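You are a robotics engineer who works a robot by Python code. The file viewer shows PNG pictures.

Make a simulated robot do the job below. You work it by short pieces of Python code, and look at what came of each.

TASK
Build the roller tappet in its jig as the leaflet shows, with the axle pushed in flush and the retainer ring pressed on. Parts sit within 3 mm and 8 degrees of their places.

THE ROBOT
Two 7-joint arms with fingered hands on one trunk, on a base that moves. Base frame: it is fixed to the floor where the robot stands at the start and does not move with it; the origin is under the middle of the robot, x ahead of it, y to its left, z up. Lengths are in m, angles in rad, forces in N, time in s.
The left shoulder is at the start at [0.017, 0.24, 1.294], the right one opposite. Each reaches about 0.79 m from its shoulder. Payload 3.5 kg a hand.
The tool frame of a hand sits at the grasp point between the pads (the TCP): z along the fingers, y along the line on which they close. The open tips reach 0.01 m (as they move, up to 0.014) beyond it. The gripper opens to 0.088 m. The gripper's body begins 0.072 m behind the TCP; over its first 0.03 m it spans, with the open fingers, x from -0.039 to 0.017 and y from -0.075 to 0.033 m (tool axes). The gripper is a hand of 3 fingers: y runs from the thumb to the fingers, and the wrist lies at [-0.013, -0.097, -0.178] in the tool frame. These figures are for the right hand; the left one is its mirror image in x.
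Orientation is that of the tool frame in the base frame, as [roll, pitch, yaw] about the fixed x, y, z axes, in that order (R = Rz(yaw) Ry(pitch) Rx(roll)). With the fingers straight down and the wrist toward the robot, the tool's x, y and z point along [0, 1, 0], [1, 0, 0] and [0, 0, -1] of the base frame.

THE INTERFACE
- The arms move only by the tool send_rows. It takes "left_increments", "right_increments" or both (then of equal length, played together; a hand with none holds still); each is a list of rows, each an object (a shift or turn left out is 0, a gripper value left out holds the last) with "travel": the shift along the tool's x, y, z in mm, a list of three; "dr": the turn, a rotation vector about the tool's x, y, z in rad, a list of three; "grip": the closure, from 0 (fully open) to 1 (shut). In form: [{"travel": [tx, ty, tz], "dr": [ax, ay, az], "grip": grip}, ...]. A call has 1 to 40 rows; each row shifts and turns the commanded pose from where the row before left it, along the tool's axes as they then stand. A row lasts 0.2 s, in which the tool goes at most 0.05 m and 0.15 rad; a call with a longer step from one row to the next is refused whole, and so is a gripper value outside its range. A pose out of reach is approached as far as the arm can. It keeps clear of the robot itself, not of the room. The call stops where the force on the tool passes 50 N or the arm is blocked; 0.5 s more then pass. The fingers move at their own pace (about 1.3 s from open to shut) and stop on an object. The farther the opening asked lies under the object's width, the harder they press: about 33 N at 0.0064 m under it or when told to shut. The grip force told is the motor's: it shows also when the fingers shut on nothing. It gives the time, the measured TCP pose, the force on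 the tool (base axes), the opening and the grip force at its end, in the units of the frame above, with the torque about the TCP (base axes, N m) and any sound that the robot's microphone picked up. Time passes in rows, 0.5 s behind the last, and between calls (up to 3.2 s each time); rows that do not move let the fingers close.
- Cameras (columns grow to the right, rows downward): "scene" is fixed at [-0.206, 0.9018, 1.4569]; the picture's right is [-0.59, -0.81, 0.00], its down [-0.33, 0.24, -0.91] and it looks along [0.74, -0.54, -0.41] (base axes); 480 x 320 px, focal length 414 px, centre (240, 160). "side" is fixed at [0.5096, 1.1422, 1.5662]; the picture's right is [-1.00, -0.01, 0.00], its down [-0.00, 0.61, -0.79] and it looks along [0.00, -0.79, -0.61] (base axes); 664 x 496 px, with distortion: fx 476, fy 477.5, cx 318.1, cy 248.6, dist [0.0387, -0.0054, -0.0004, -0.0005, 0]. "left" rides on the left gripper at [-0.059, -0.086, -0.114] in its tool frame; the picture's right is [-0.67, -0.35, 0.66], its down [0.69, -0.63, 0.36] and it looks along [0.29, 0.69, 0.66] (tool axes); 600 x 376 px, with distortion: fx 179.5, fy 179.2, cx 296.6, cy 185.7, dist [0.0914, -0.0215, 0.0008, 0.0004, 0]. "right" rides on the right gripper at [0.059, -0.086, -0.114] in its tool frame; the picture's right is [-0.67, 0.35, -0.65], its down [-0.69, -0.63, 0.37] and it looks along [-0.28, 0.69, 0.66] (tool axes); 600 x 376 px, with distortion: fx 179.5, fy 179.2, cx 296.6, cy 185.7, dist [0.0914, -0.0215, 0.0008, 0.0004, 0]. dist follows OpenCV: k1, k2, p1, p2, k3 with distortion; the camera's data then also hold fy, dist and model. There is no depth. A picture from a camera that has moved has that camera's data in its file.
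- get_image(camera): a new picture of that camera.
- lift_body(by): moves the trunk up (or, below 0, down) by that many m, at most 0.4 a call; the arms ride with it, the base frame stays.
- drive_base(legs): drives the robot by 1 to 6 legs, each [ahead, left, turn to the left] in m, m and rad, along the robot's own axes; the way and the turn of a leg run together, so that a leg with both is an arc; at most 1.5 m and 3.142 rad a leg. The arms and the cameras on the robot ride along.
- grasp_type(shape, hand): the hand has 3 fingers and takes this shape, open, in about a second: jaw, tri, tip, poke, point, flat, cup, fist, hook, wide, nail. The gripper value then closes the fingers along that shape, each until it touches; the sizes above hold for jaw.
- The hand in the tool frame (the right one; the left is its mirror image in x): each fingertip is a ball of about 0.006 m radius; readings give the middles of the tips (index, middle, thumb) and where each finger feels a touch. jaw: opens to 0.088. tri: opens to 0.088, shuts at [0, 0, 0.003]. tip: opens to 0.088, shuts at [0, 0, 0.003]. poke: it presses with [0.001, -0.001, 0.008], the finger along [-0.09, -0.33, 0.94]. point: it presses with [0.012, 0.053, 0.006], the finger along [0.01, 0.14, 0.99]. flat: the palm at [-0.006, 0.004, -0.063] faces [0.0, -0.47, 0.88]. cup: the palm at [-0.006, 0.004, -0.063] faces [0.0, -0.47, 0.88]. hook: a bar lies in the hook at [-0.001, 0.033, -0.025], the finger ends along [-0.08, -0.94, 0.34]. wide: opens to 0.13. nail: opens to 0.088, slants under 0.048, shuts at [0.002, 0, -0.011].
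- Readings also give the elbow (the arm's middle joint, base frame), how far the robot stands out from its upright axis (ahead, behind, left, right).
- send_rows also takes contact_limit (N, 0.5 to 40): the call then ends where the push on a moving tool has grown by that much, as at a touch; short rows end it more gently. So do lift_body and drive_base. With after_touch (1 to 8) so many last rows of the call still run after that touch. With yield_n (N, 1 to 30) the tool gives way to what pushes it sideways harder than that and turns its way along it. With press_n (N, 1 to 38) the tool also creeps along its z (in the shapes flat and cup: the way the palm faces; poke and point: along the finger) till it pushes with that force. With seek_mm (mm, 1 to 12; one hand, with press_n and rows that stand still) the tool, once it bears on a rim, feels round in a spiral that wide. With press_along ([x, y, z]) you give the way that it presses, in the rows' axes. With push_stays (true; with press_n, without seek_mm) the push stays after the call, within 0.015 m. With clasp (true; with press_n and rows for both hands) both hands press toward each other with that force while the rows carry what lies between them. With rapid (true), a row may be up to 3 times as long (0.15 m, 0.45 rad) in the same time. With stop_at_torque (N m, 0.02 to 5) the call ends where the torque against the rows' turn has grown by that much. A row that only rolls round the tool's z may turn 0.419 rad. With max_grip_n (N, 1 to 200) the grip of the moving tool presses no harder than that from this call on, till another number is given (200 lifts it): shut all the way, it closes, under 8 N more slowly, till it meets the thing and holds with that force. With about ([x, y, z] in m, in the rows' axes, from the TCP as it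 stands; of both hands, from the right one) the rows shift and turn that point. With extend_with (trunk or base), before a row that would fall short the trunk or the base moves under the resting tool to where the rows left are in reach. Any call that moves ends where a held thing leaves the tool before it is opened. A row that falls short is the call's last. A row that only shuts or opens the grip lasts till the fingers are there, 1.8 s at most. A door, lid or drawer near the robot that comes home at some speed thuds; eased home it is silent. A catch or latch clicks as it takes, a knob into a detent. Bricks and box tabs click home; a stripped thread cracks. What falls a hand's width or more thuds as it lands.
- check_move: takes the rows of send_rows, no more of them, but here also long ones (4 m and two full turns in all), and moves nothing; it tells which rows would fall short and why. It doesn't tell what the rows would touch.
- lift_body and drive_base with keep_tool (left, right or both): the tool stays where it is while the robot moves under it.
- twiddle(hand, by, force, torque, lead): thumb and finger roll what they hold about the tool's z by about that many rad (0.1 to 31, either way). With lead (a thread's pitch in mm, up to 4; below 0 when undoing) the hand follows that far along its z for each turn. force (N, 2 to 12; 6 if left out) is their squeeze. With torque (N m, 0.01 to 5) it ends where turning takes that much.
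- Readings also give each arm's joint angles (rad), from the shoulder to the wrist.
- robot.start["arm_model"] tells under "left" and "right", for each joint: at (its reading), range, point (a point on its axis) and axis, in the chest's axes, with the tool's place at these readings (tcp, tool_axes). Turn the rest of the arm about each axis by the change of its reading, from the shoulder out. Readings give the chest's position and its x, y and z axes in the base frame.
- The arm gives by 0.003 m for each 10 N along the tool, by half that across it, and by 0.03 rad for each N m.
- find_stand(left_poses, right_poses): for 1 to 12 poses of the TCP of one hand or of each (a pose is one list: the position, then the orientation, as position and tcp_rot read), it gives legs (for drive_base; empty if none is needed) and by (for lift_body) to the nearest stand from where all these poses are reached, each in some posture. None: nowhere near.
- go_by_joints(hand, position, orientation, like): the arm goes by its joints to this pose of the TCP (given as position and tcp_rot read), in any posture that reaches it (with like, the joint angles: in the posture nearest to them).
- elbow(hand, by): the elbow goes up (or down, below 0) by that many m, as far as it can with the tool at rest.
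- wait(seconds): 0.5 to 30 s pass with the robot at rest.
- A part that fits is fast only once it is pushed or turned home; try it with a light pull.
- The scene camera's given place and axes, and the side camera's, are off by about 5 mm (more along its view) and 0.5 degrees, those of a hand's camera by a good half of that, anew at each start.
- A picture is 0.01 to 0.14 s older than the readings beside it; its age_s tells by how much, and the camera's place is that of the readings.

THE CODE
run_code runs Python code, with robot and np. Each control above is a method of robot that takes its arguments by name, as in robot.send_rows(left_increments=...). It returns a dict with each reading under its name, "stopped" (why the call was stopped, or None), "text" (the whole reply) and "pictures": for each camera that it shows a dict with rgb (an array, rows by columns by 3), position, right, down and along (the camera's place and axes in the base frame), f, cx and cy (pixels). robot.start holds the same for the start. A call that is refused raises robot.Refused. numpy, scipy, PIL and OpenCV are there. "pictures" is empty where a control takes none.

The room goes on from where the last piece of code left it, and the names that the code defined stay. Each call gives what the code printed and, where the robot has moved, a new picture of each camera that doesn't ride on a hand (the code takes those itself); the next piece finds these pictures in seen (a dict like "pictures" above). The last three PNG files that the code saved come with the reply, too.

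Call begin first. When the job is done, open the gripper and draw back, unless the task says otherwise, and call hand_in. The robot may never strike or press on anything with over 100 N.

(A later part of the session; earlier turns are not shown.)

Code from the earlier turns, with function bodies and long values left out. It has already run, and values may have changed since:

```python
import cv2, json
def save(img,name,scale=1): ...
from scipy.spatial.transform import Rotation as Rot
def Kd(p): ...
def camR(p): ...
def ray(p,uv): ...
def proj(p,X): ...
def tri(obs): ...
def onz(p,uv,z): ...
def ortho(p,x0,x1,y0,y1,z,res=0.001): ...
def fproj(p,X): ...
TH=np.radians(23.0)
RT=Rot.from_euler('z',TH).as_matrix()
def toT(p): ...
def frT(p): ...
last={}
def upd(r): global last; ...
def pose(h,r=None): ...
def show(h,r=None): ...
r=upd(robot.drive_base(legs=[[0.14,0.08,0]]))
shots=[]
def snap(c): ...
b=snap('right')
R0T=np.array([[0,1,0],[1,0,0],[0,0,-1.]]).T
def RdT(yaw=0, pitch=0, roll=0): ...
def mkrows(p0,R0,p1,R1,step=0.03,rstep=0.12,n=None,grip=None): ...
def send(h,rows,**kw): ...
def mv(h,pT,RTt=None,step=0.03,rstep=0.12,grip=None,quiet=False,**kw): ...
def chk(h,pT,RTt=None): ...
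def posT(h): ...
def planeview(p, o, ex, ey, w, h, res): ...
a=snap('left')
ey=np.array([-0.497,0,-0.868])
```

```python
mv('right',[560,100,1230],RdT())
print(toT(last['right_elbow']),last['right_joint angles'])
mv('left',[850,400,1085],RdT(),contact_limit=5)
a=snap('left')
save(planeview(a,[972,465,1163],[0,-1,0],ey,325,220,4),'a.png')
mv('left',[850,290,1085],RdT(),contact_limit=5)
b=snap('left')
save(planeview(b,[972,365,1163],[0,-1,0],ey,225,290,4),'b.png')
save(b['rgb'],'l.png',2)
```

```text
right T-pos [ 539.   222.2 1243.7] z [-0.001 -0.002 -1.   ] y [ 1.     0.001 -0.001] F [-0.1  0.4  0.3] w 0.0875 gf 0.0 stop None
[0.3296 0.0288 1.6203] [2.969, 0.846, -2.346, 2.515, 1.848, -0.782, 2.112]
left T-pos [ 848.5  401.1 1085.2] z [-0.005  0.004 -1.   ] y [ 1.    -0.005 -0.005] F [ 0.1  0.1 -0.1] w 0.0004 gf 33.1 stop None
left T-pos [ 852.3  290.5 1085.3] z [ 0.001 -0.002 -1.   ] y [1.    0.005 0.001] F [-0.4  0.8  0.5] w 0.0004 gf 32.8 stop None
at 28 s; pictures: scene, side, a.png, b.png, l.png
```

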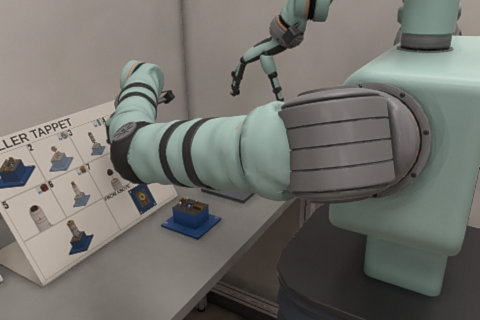

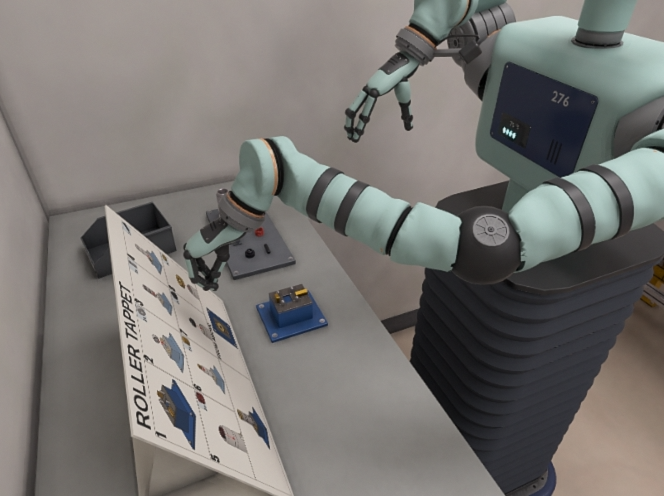

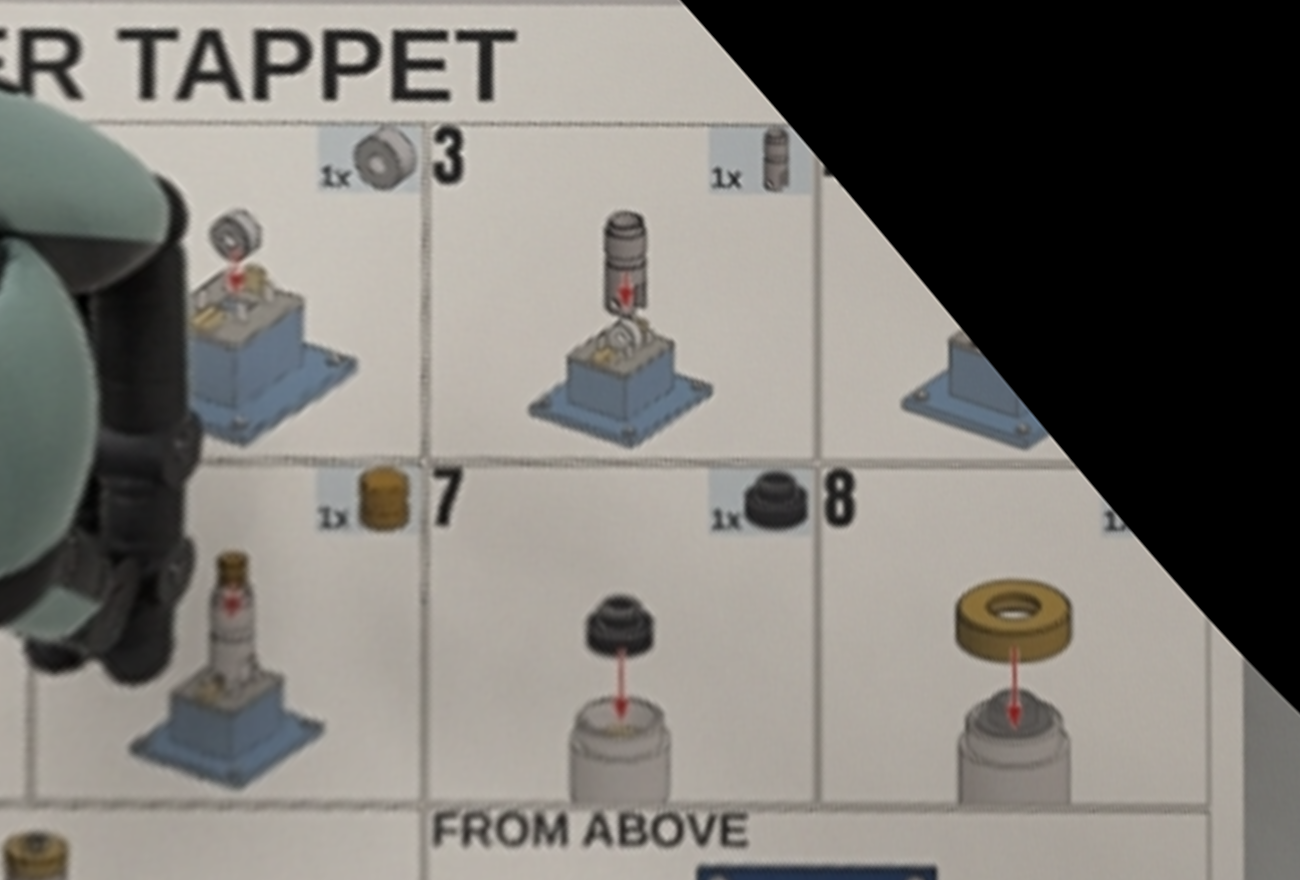

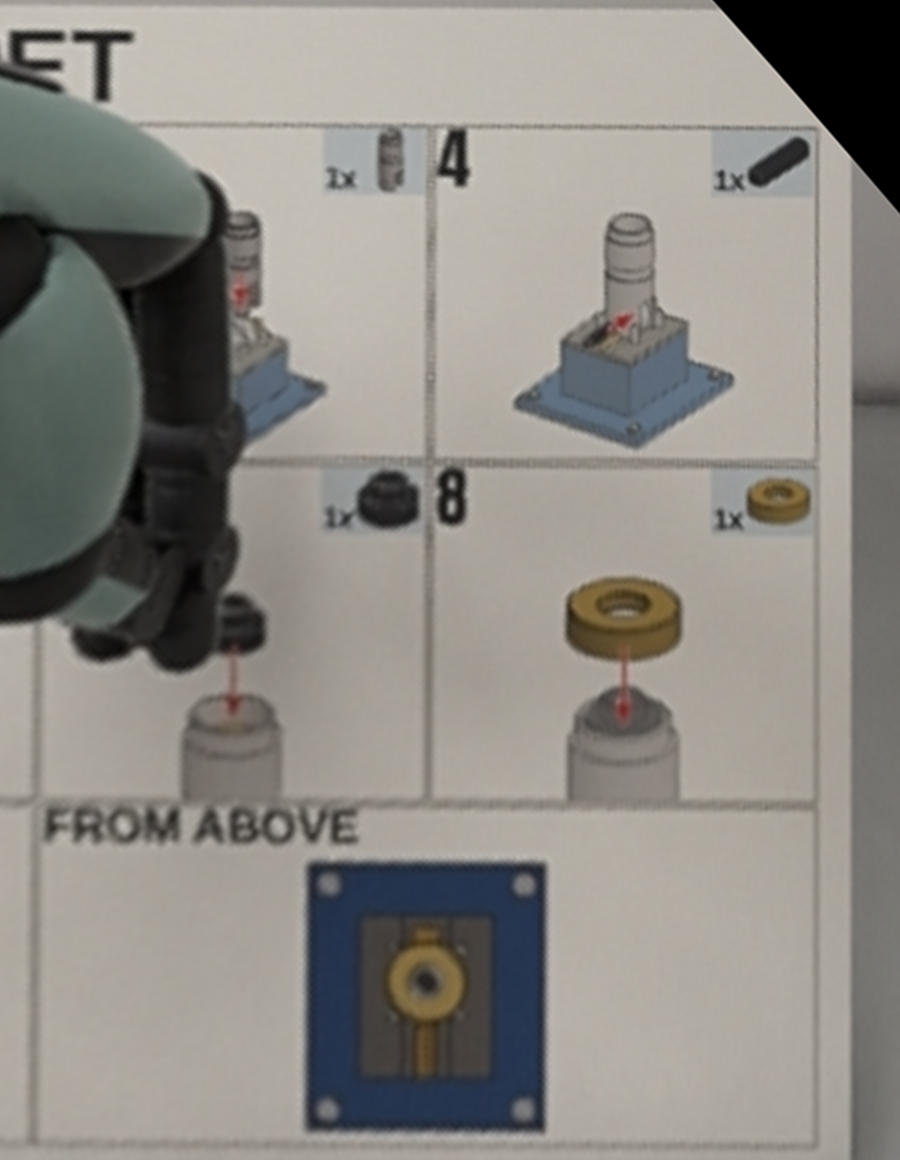

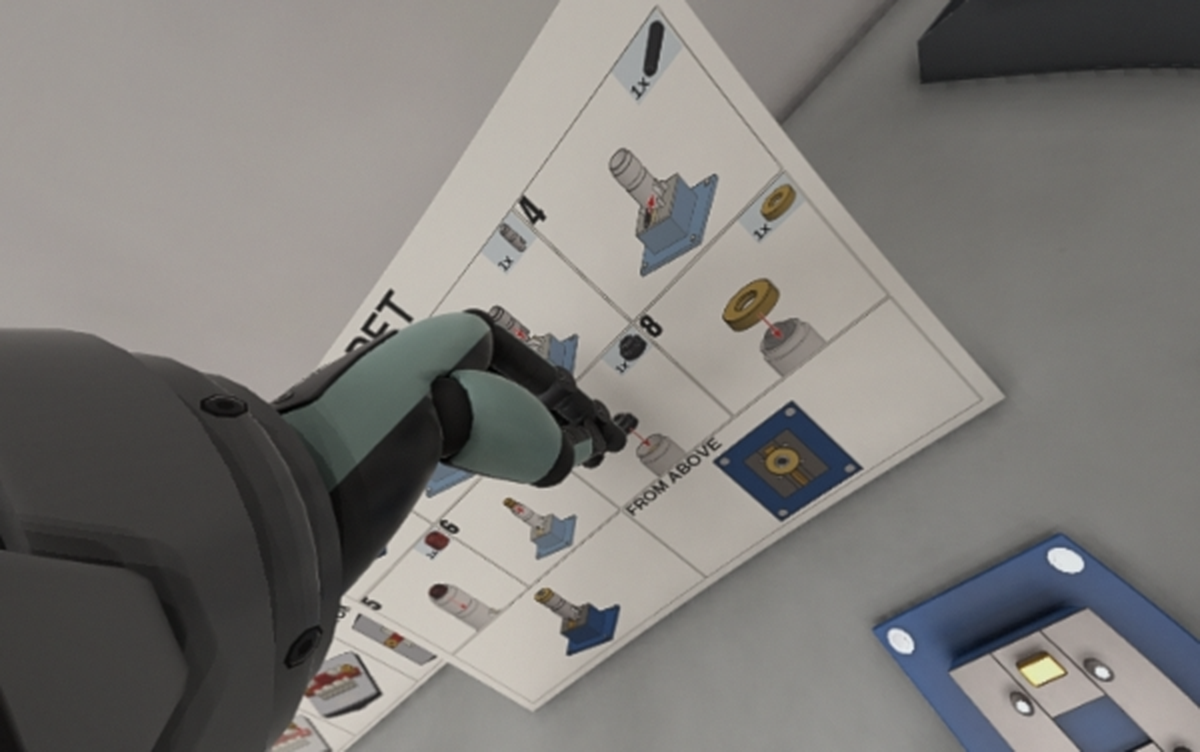

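```python
mv('left',[740,330,1060],RdT())
J=[]
a=snap('left');J.append(a)
save(a['rgb'],'l.png',2)
print(last['left_joint angles'],toT(last['left_elbow']))
chk('right',[680,50,1180],RdT())
```

```text
left T-pos [ 739.9  331.2 1060. ] z [ 0.005  0.001 -1.   ] y [1.    0.002 0.005] F [ 0.3 -1.   0.4] w 0.0004 gf 33.2 stop None
[1.014, 0.384, -0.874, 1.709, 1.127, -2.035, 1.817] [0.5338 0.5946 1.1579]
every row is in reach
right fingertips at the last pose, as now bent (base frame): [[0.651, 0.335, 1.177], [0.658, 0.322, 1.176], [0.562, 0.292, 1.178]]
at 30 s; pictures: scene, side, l.png
```

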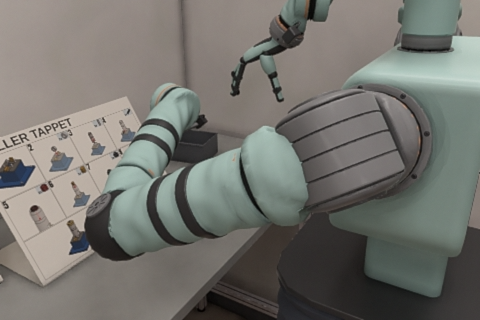

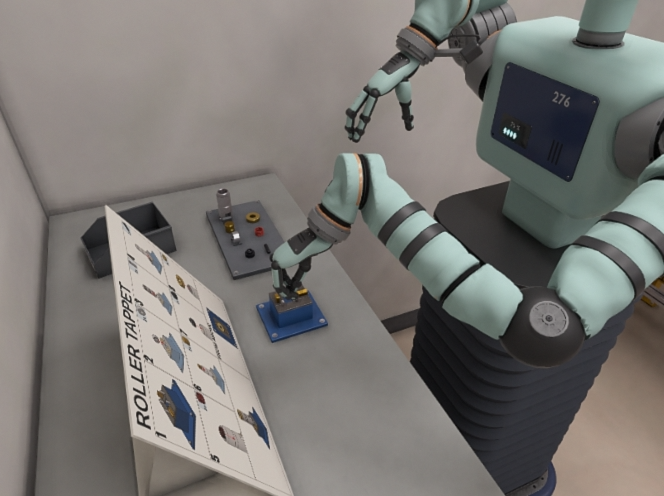

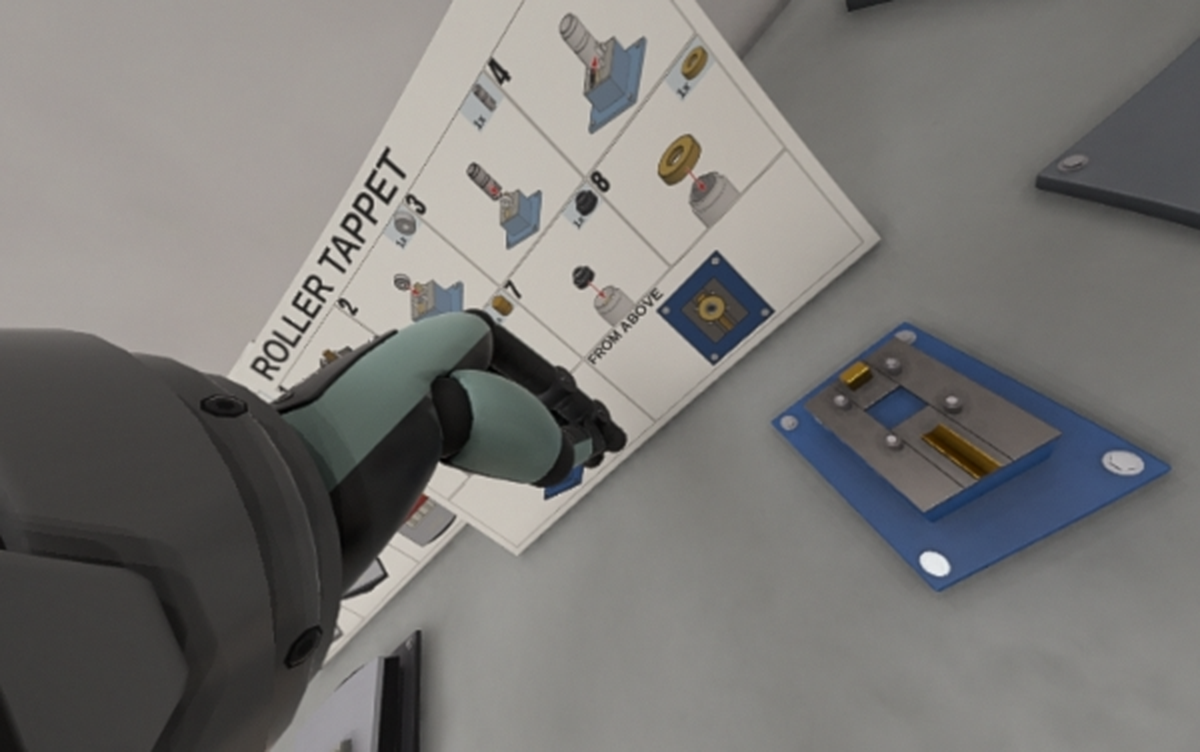

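```python
mv('left',[760,335,990],RdT(),contact_limit=5)
a=snap('left');J.append(a); save(a['rgb'],'l.png',2)
mv('left',[700,360,960],RdT(),contact_limit=5)
a=snap('left');J.append(a); save(a['rgb'],'l2.png',2)
mv('left',[700,450,1080],RdT())
mv('right',[680,50,1180],RdT())
print(toT(last['right_elbow']),last['right_joint angles'])
a=snap('right');save(a['rgb'],'r.png',2)
```

```text
left T-pos [761.3 335.2 990.6] z [ 0.001  0.004 -1.   ] y [ 1.    -0.006  0.001] F [-0.2 -0.2 -0.1] w 0.0004 gf 32.8 stop None
left T-pos [699.3 359.4 960. ] z [-0.002  0.001 -1.   ] y [ 1.     0.001 -0.002] F [-0.5  0.4 -0.9] w 0.0004 gf 33.1 stop None
left T-pos [ 698.7  451.5 1078.1] z [-0.002 -0.003 -1.   ] y [ 1.    -0.001 -0.002] F [ 0.2  0.2 -0.1] w 0.0004 gf 32.6 stop None
right T-pos [ 680.2   50.5 1177.4] z [-0.001 -0.002 -1.   ] y [ 1.     0.001 -0.001] F [-0.5 -0.6 -0.1] w 0.0875 gf 0.0 stop None
[ 0.3934 -0.154   1.4638] [2.176, 1.491, -2.166, 2.218, 1.489, -1.009, 1.55]
at 41 s; pictures: scene, side, l.png, l2.png, r.png
```

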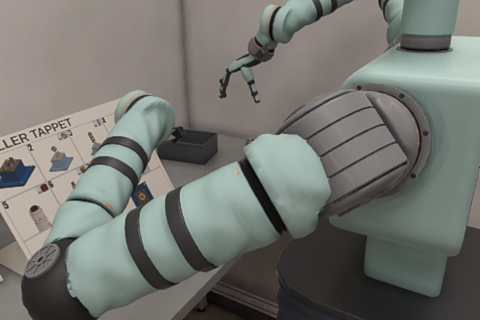

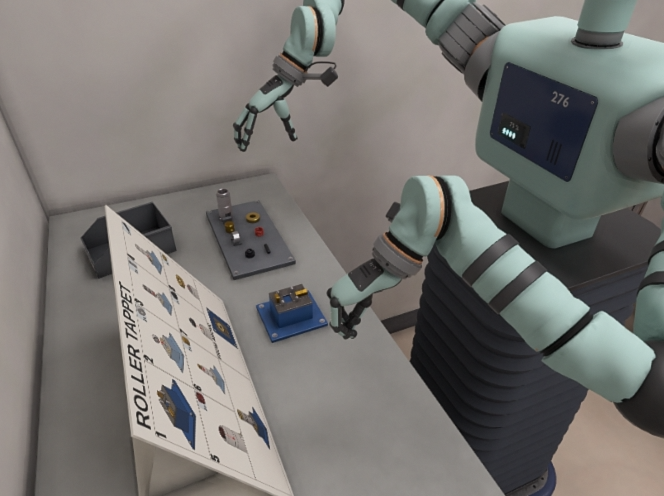

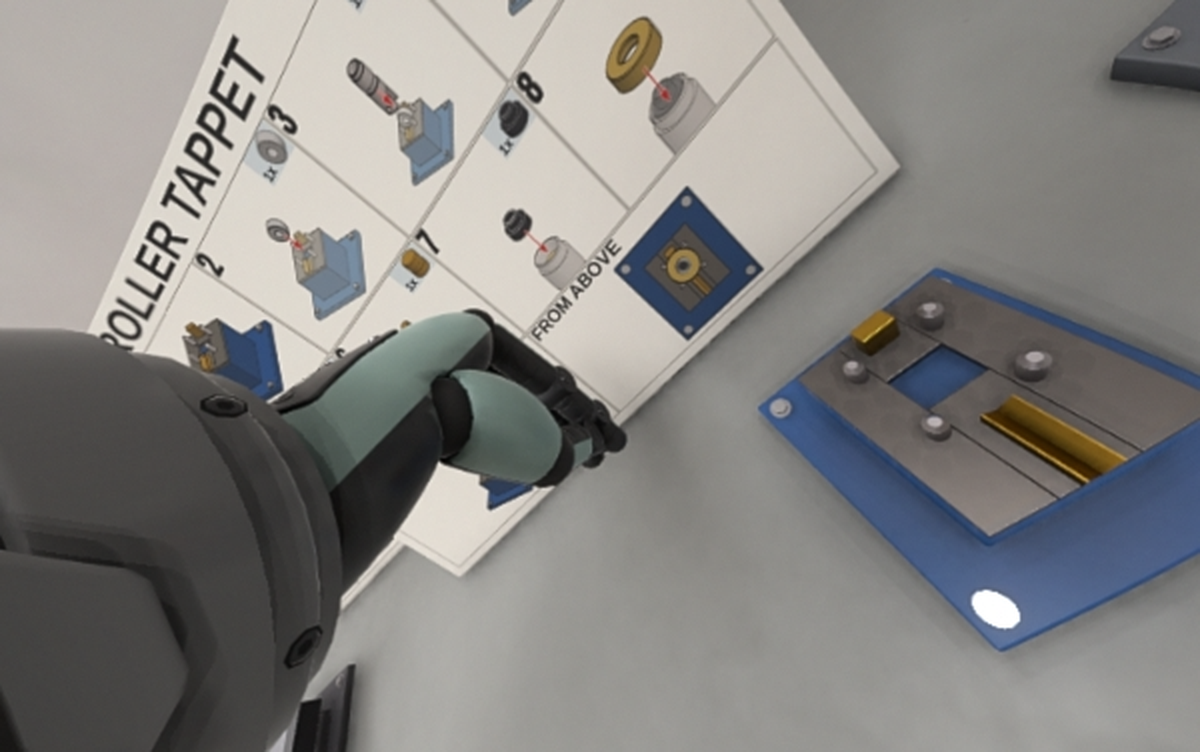

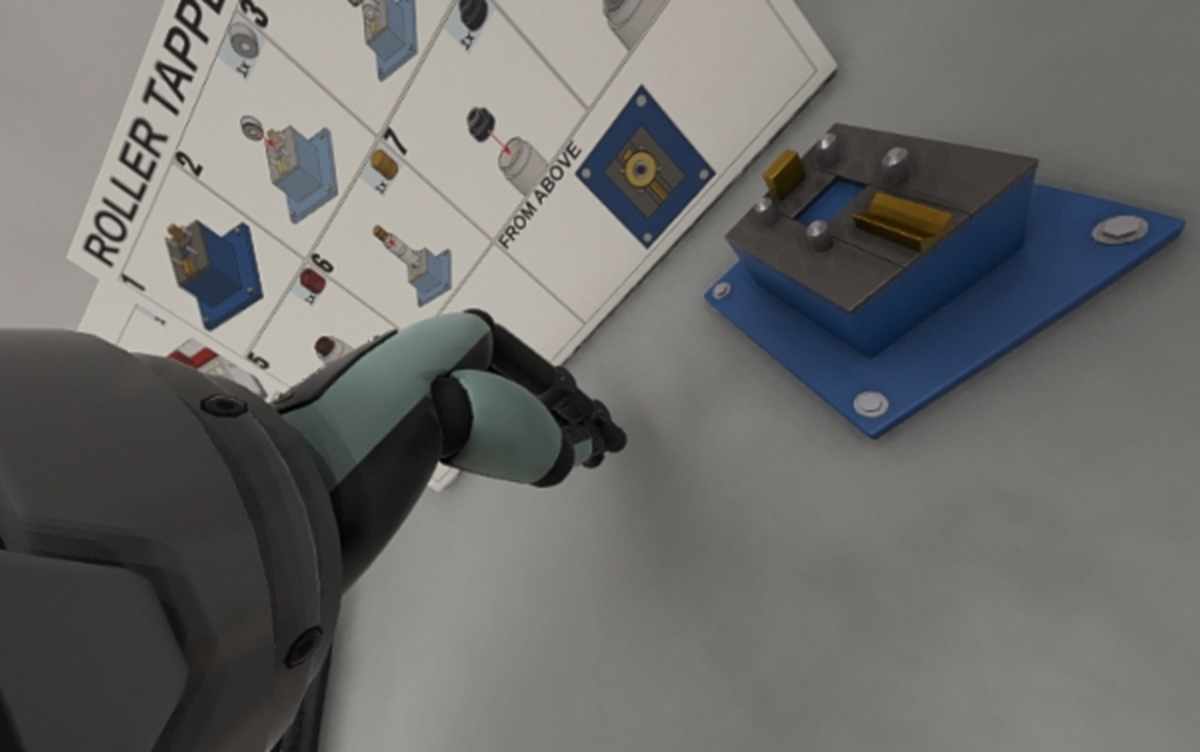

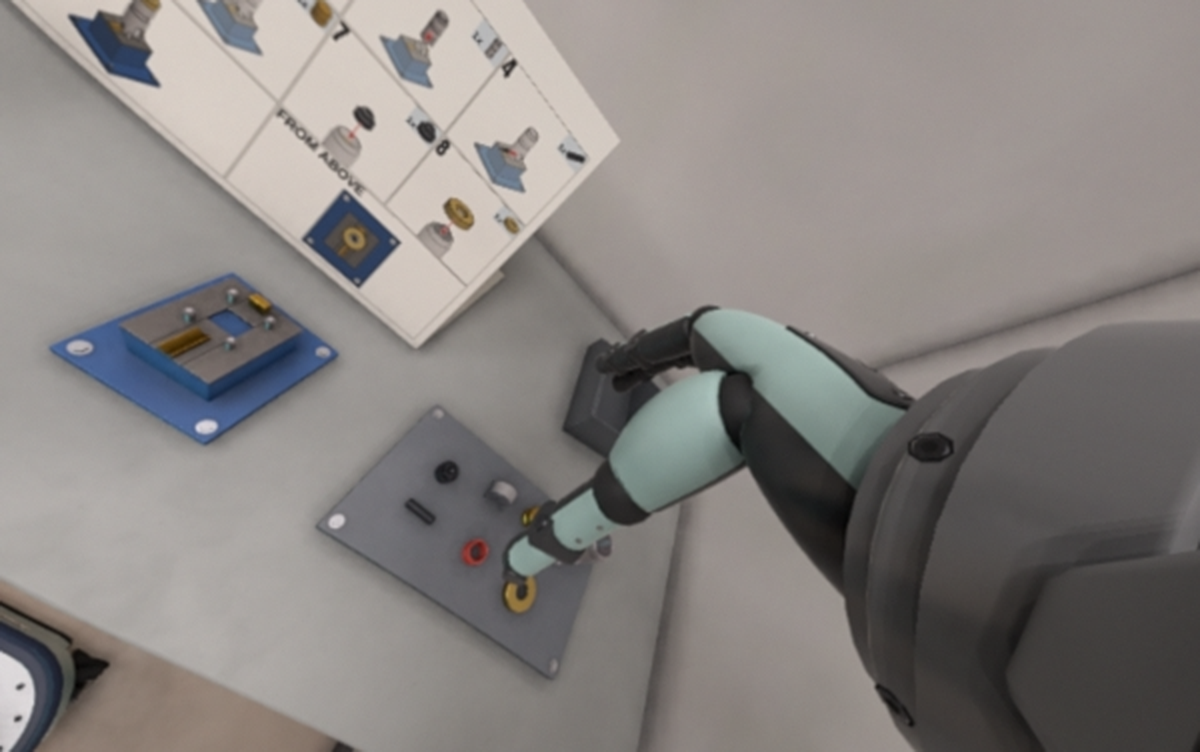

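```python
r=upd(robot.elbow(hand='right',by=-0.2))
print(toT(last['right_elbow']),last['right_joint angles']);show('right')
r=upd(robot.grasp_type(shape='tip',hand='right'))
print(r['right_fingertips'],r['right_grip_width'])
mv('right',[740,-60,1060],RdT(),grip=0.9)
print(toT(last['right_elbow']),last['right_joint angles'])
TR=[]
a=snap('right');TR.append(a);save(a['rgb'],'r.png',2)
mv('right',[700,-140,1040],RdT())
a=snap('right');TR.append(a);save(a['rgb'],'r2.png',2)
print(toT(last['right_elbow']),last['right_joint angles'])
```

```text
[ 0.4249 -0.1846  1.2641] [0.801, 1.243, -0.445, 2.197, 1.674, -1.885, 1.562]
right T-pos [ 679.4   49.  1178.2] z [-0.004  0.003 -1.   ] y [ 1.     0.002 -0.004] F [0.2 0.1 0.1] w 0.0875 gf 0.1 stop None
[[-0.0004, 0.0493, 0.0023], [-0.008, -0.0029, -0.035], [0.0001, -0.0504, 0.0013]] 0.0883
right T-pos [ 740.8  -60.2 1059.6] z [-0.004  0.003 -1.   ] y [ 1.     0.003 -0.004] F [-0.6  0.6 -0.1] w 0.0087 gf 0.0 stop None
[ 0.3794 -0.1803  1.1838] [0.456, 1.107, -0.295, 1.799, 1.328, -1.454, 0.922]
right T-pos [ 700.2 -139.1 1038.3] z [ 0.002 -0.    -1.   ] y [ 1.    -0.003  0.002] F [-0.3 -0.7  0.2] w 0.0076 gf 0.1 stop None
[ 0.3187 -0.2075  1.2011] [0.187, 1.23, -0.126, 1.772, 1.393, -1.239, 0.681]
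at 47 s; pictures: scene, side, r.png, r2.png
```

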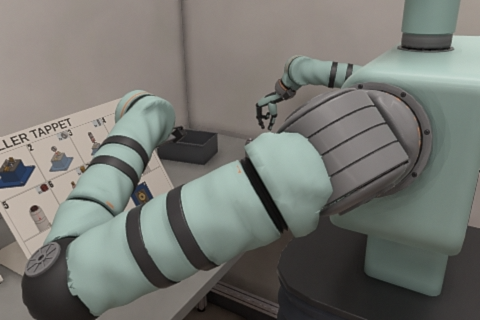

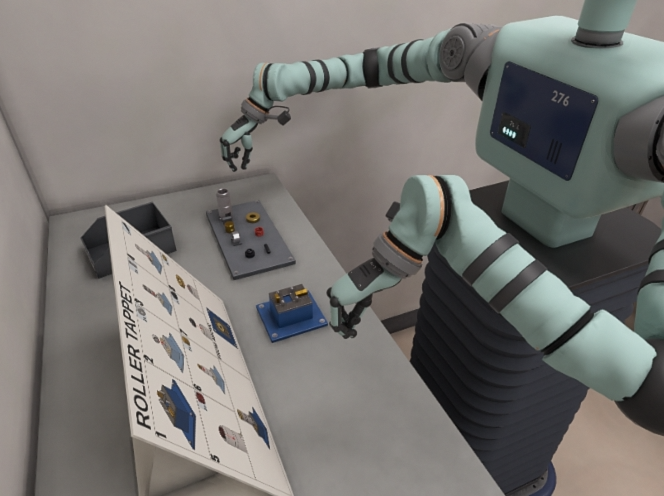

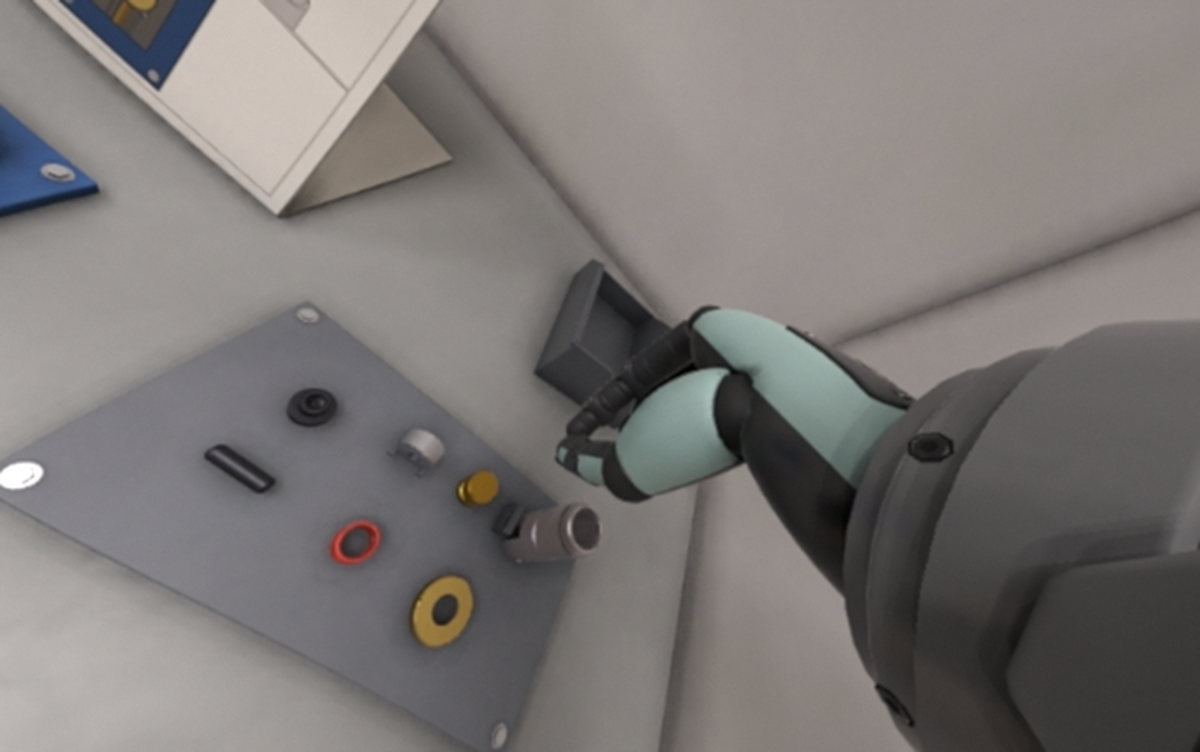

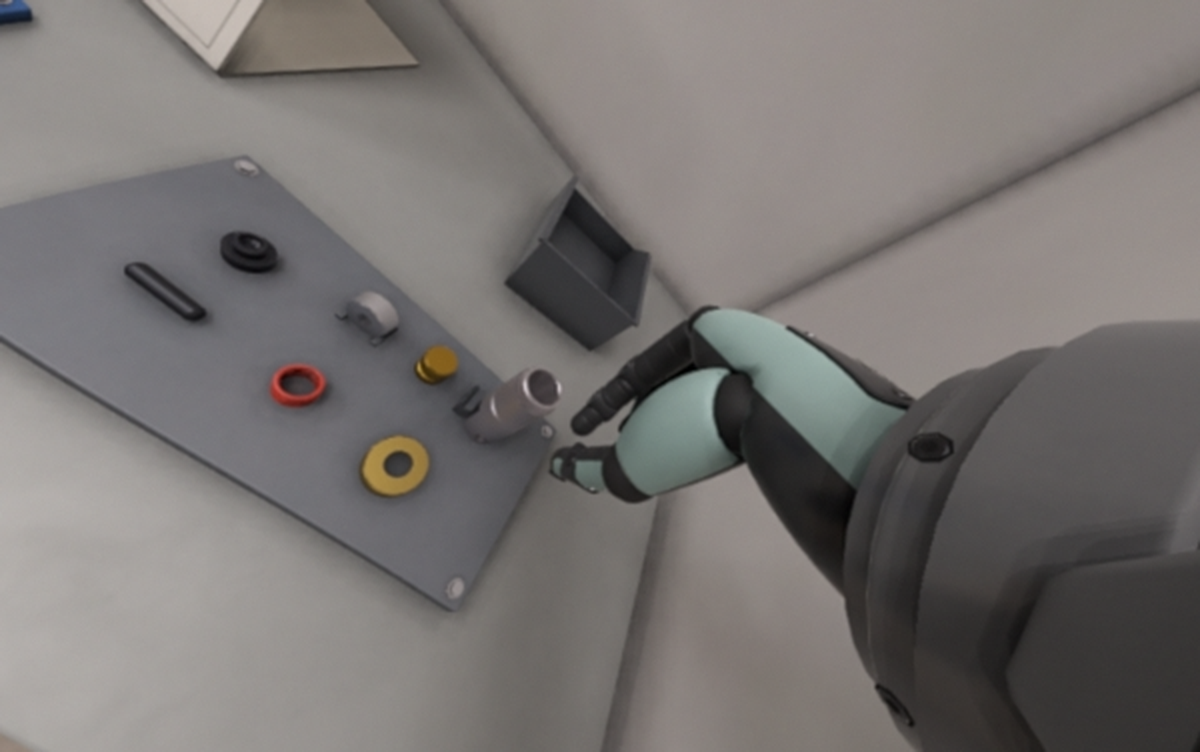

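```python
def snap(c,w=True):
    if w: upd(robot.wait(seconds=0.5))
    r=robot.get_image(camera=c); p=r['pictures'][c]; p['cam']=c
    if c in('left','right'): p['tcp']=pose(c,last); p['tips']=np.array(last[c+'_fingertips'])
    p['id']=len(shots); shots.append(p); return p
mv('left',[650,600,1120],RdT())
mv('right',[700,-50,1100],RdT())
CR=[]
for pT,o in [([760,160,1060],(0,0,0)),([780,200,1040],(-35,0,0)),([780,230,1060],(30,0,0)),([790,280,1060],(60,0,0)),([800,200,1090],(0,-30,0)),([760,250,1060],(0,0,25)),([760,130,1040],(0,0,-20)),([700,180,1050],(0,15,0)),([780,150,1000],(0,0,0))]:
    r=mv('right',pT,RdT(*o))
    CR.append(snap('right'))
    print(np.round(toT(last['right_elbow']),3),last['right_joint angles'])
def sheet(ps,name,cols=3,scale=1):
    ims=[p['rgb'] if isinstance(p,dict) else p for p in ps]
    while len(ims)%cols: ims.append(np.zeros_like(ims[0]))
    save(np.vstack([np.hstack(ims[i:i+cols]) for i in range(0,len(ims),cols)]),name,scale)
sheet(CR,'a.png')
```

```text
left T-pos [ 649.6  598.1 1118.9] z [-0.005 -0.003 -1.   ] y [ 1.    -0.001 -0.005] F [ 0.2 -0.4 -0.7] w 0.0004 gf 32.7 stop None
right T-pos [ 698.3  -50.4 1100.4] z [ 0.001 -0.002 -1.   ] y [ 1.    -0.003  0.001] F [ 0.7 -0.2 -0.1] w 0.0076 gf 0.1 stop None
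right T-pos [ 761.6  158.  1061.1] z [ 0.005  0.002 -1.   ] y [1.    0.005 0.005] F [-0.1  0.6  0.3] w 0.0076 gf 0.1 stop None
[ 0.493 -0.076  1.164] [0.836, 0.719, -0.693, 1.843, 1.162, -1.829, 1.511]
right T-pos [ 779.9  201.5 1040.3] z [-0.001  0.005 -1.   ] y [ 0.816 -0.578 -0.004] F [ 0.  -0.2  0.1] w 0.0076 gf 0.0 stop None
[0.525 0.024 1.149] [0.941, 0.386, -0.737, 1.55, 1.147, -2.361, 2.3]
right T-pos [ 780.3  230.2 1060.4] z [-0.001 -0.006 -1.   ] y [ 0.866  0.499 -0.004] F [-0.6 -1.2  0.3] w 0.0076 gf 0.1 stop None
[ 0.52  -0.044  1.174] [0.948, 0.62, -0.745, 1.634, 1.267, -1.504, 0.873]
right T-pos [ 789.8  281.  1059.6] z [ 0.  0. -1.] y [0.497 0.868 0.   ] F [ 0.2  0.7 -0.3] w 0.0076 gf 0.0 stop None
[0.537 0.002 1.181] [1.04, 0.492, -0.73, 1.349, 1.576, -1.405, 0.157]
right T-pos [ 799.   199.8 1089.7] z [ 0.497 -0.003 -0.868] y [0.868 0.003 0.497] F [-0.5  0.6  0.1] w 0.0076 gf 0.1 stop None
[ 0.462 -0.021  1.083] [0.628, 0.447, -0.576, 1.902, 0.337, -1.527, 1.309]
right T-pos [ 759.7  250.1 1060. ] z [-0.     0.431 -0.902] y [ 1.    -0.004 -0.002] F [0.1 0.1 0.2] w 0.0076 gf 0.0 stop None
[0.465 0.008 1.077] [0.634, 0.34, -0.37, 1.801, 1.011, -1.693, 1.37]
right T-pos [ 759.8  128.9 1040.1] z [-0.002 -0.344 -0.939] y [ 1.     0.003 -0.003] F [ 0.4  0.8 -0.2] w 0.0076 gf 0.1 stop None
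[ 0.481 -0.022  1.111] [0.735, 0.487, -0.579, 1.777, 0.932, -2.189, 1.346]
right T-pos [ 702.5  180.3 1050.7] z [-0.253  0.001 -0.968] y [ 0.968 -0.003 -0.253] F [-1.3  0.8  0.4] w 0.0076 gf 0.0 stop None
[0.474 0.003 1.088] [0.686, 0.365, -0.377, 1.862, 1.447, -2.531, 1.688]
right T-pos [ 777.3  151.3 1000.8] z [ 0.001 -0.002 -1.   ] y [1.    0.003 0.001] F [-0.7 -0.3 -0.7] w 0.0076 gf 0.0 stop None
[ 0.458 -0.022  1.084] [0.621, 0.442, -0.438, 1.688, 0.855, -1.763, 1.171]
at 71 s; pictures: scene, side, a.png
```

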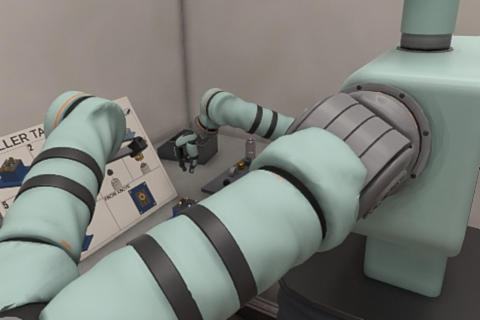

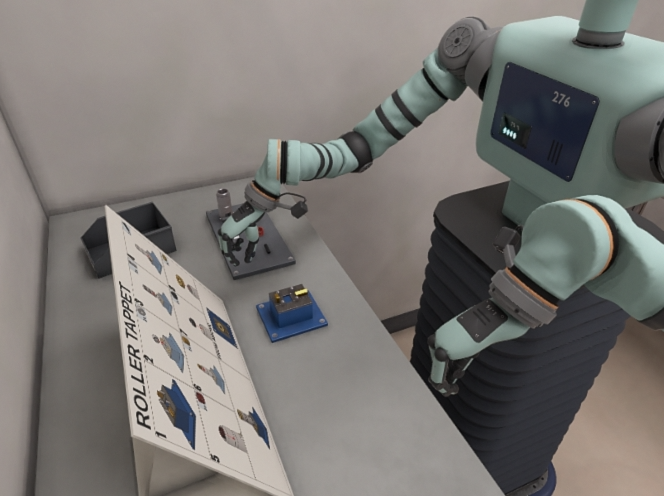

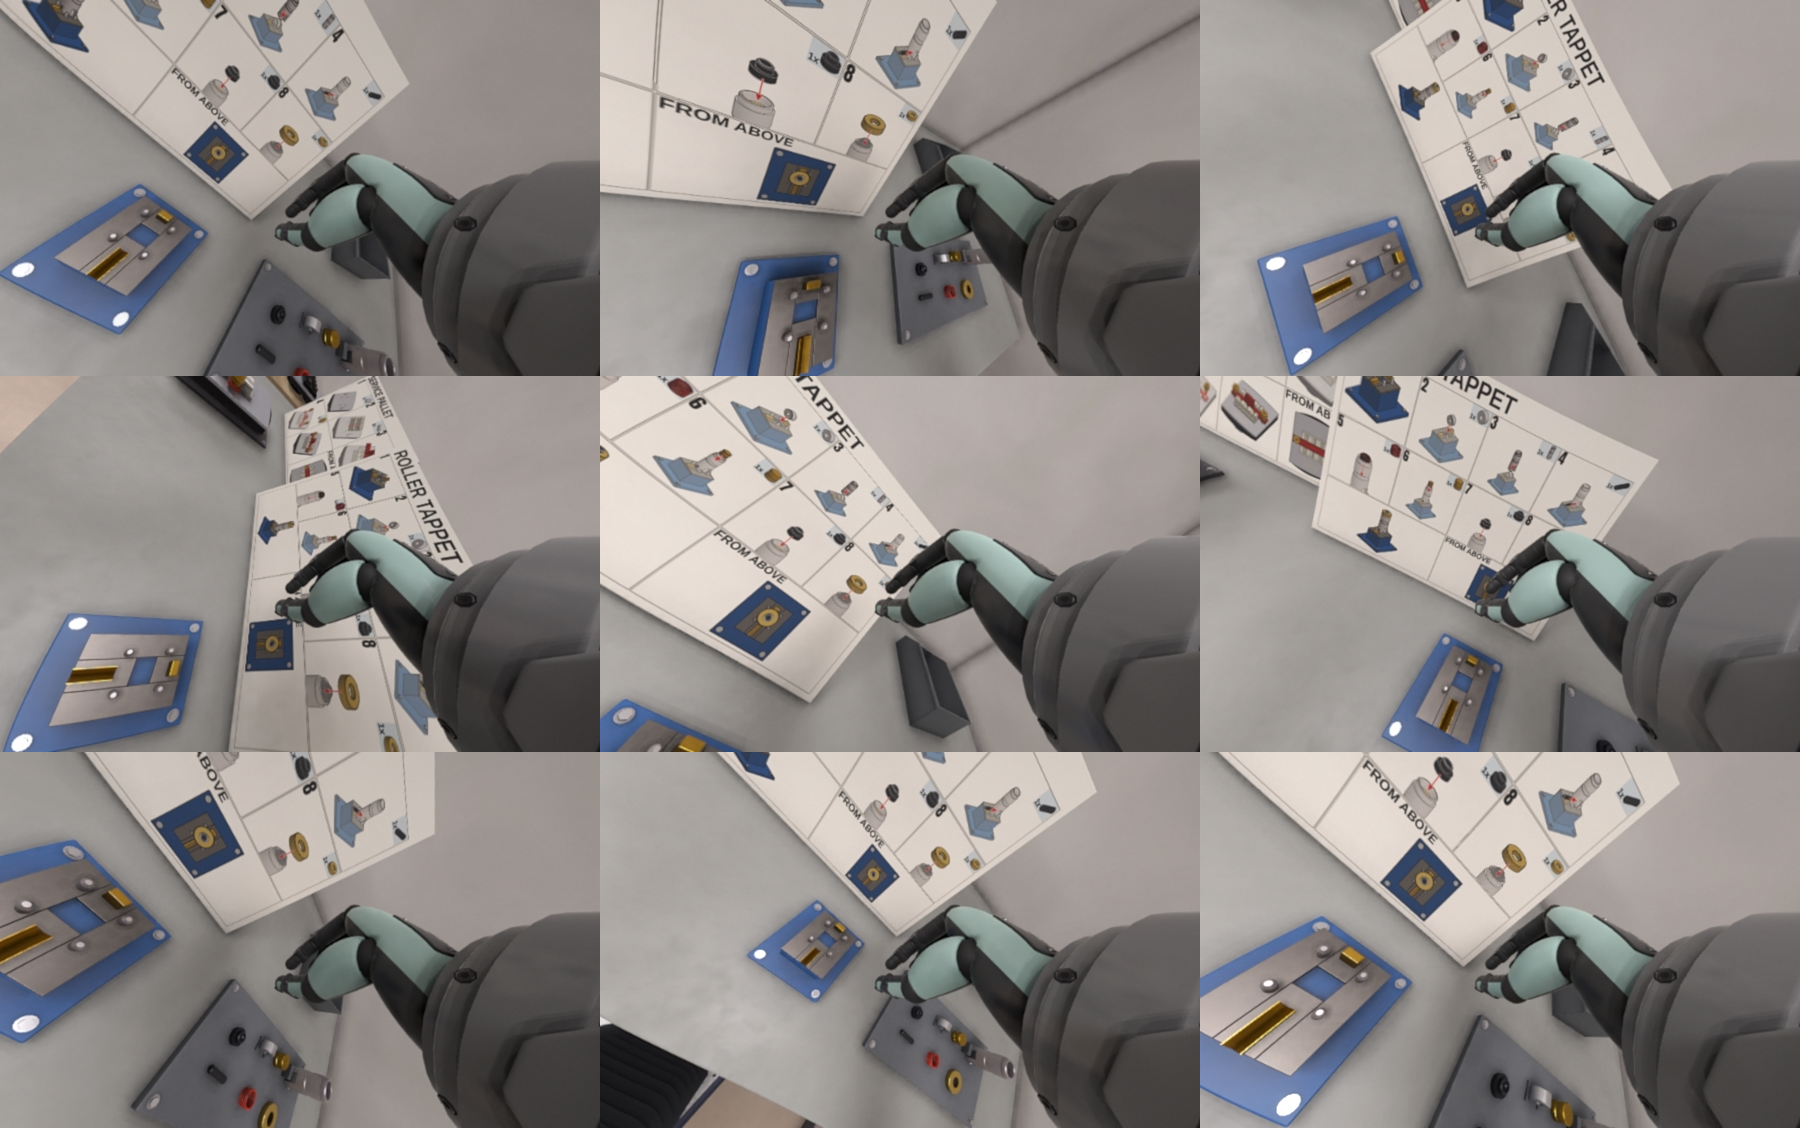

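```python
mv('right',[740,100,1100],RdT())
mv('right',[700,-60,1100],RdT())
CL=[]
mv('left',[720,420,1080],RdT())
for pT,o in [([760,330,1060],(0,0,0)),([780,290,1050],(35,0,0)),([780,270,1060],(-30,0,0)),([770,240,1060],(-60,0,0)),([800,320,1090],(0,-30,0)),([760,260,1060],(0,0,-25)),([760,370,1040],(0,0,20)),([700,320,1050],(0,15,0)),([770,330,1000],(0,0,0))]:
    r=mv('left',pT,RdT(*o))
    CL.append(snap('left'))
    print(np.round(toT(last['left_elbow']),3),last['left_joint angles'])
mv('left',[720,450,1080],RdT())
sheet(CL,'a.png')
```

```text
right T-pos [ 740.7   99.4 1097.7] z [ 0.003  0.002 -1.   ] y [1.    0.006 0.003] F [-0.9  0.1  0.5] w 0.0076 gf 0.0 stop None
right T-pos [ 697.5  -58.5 1103.3] z [-0.006 -0.001 -1.   ] y [ 1.    -0.004 -0.006] F [-0.1  0.9 -0.4] w 0.0076 gf 0.1 stop None
left T-pos [ 721.2  419.8 1083.1] z [-0.001  0.002 -1.   ] y [ 1.     0.002 -0.001] F [ 0.4  0.6 -0.4] w 0.0004 gf 32.7 stop None
left T-pos [ 759.4  331.8 1058. ] z [-0.003  0.002 -1.   ] y [ 1.     0.002 -0.003] F [-0.1  0.7  0.4] w 0.0004 gf 32.9 stop None
[0.538 0.595 1.173] [1.059, 0.4, -0.904, 1.63, 1.121, -1.932, 1.763]
left T-pos [ 779.5  289.1 1048.7] z [-0.001 -0.005 -1.   ] y [ 0.821  0.571 -0.004] F [-0.1  0.  -1.2] w 0.0004 gf 32.8 stop None
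[0.542 0.489 1.184] [1.178, 0.054, -0.85, 1.161, 1.114, -2.304, 2.393]
left T-pos [ 779.8  270.1 1061.1] z [ 0.006 -0.001 -1.   ] y [ 0.87  -0.494  0.006] F [-0.  -0.1 -0.6] w 0.0004 gf 32.8 stop None
[0.554 0.569 1.192] [1.154, 0.342, -0.923, 1.408, 1.166, -1.473, 1.052]
left T-pos [ 770.6  239.3 1058.9] z [-0.004 -0.005 -1.   ] y [ 0.498 -0.867  0.003] F [ 0.5  0.3 -0.2] w 0.0004 gf 32.3 stop None
[0.556 0.557 1.198] [1.176, 0.29, -0.873, 1.236, 1.47, -1.309, 0.305]
left T-pos [ 797.3  320.5 1090.6] z [ 0.504  0.009 -0.863] y [0.864 0.    0.504] F [0.9 0.3 1.2] w 0.0004 gf 32.5 stop None
[0.506 0.579 1.11 ] [0.845, 0.271, -0.813, 1.712, 0.3, -1.681, 1.574]
left T-pos [ 763.9  258.5 1061.1] z [-0.004 -0.428 -0.904] y [ 1.    -0.002 -0.003] F [-0.5  0.1 -0.5] w 0.0004 gf 33.5 stop None
[0.503 0.563 1.111] [0.855, 0.208, -0.644, 1.587, 0.878, -1.588, 1.587]
left T-pos [ 757.4  371.7 1038.4] z [-0.     0.339 -0.941] y [ 1.    -0.005 -0.002] F [-0.3  0.   0.2] w 0.0004 gf 32.3 stop None
[0.521 0.565 1.135] [0.942, 0.244, -0.794, 1.555, 0.962, -2.281, 1.613]
left T-pos [ 700.8  320.1 1049.8] z [-0.261  0.006 -0.965] y [ 0.965  0.001 -0.261] F [ 0.7  0.3 -0.8] w 0.0004 gf 33.6 stop None
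[0.517 0.557 1.13 ] [0.934, 0.22, -0.686, 1.639, 1.393, -2.386, 1.887]
left T-pos [769.8 328.6 999.3] z [ 0.001  0.    -1.   ] y [1.    0.002 0.001] F [0.3 0.7 0.5] w 0.0004 gf 32.7 stop None
[0.513 0.574 1.126] [0.895, 0.278, -0.808, 1.508, 0.855, -1.801, 1.567]
left T-pos [ 720.2  452.4 1080.5] z [ 0.003 -0.002 -1.   ] y [1.    0.002 0.003] F [-0.2 -0.4 -0.3] w 0.0004 gf 33.2 stop None
at 100 s; pictures: scene, side, a.png
```

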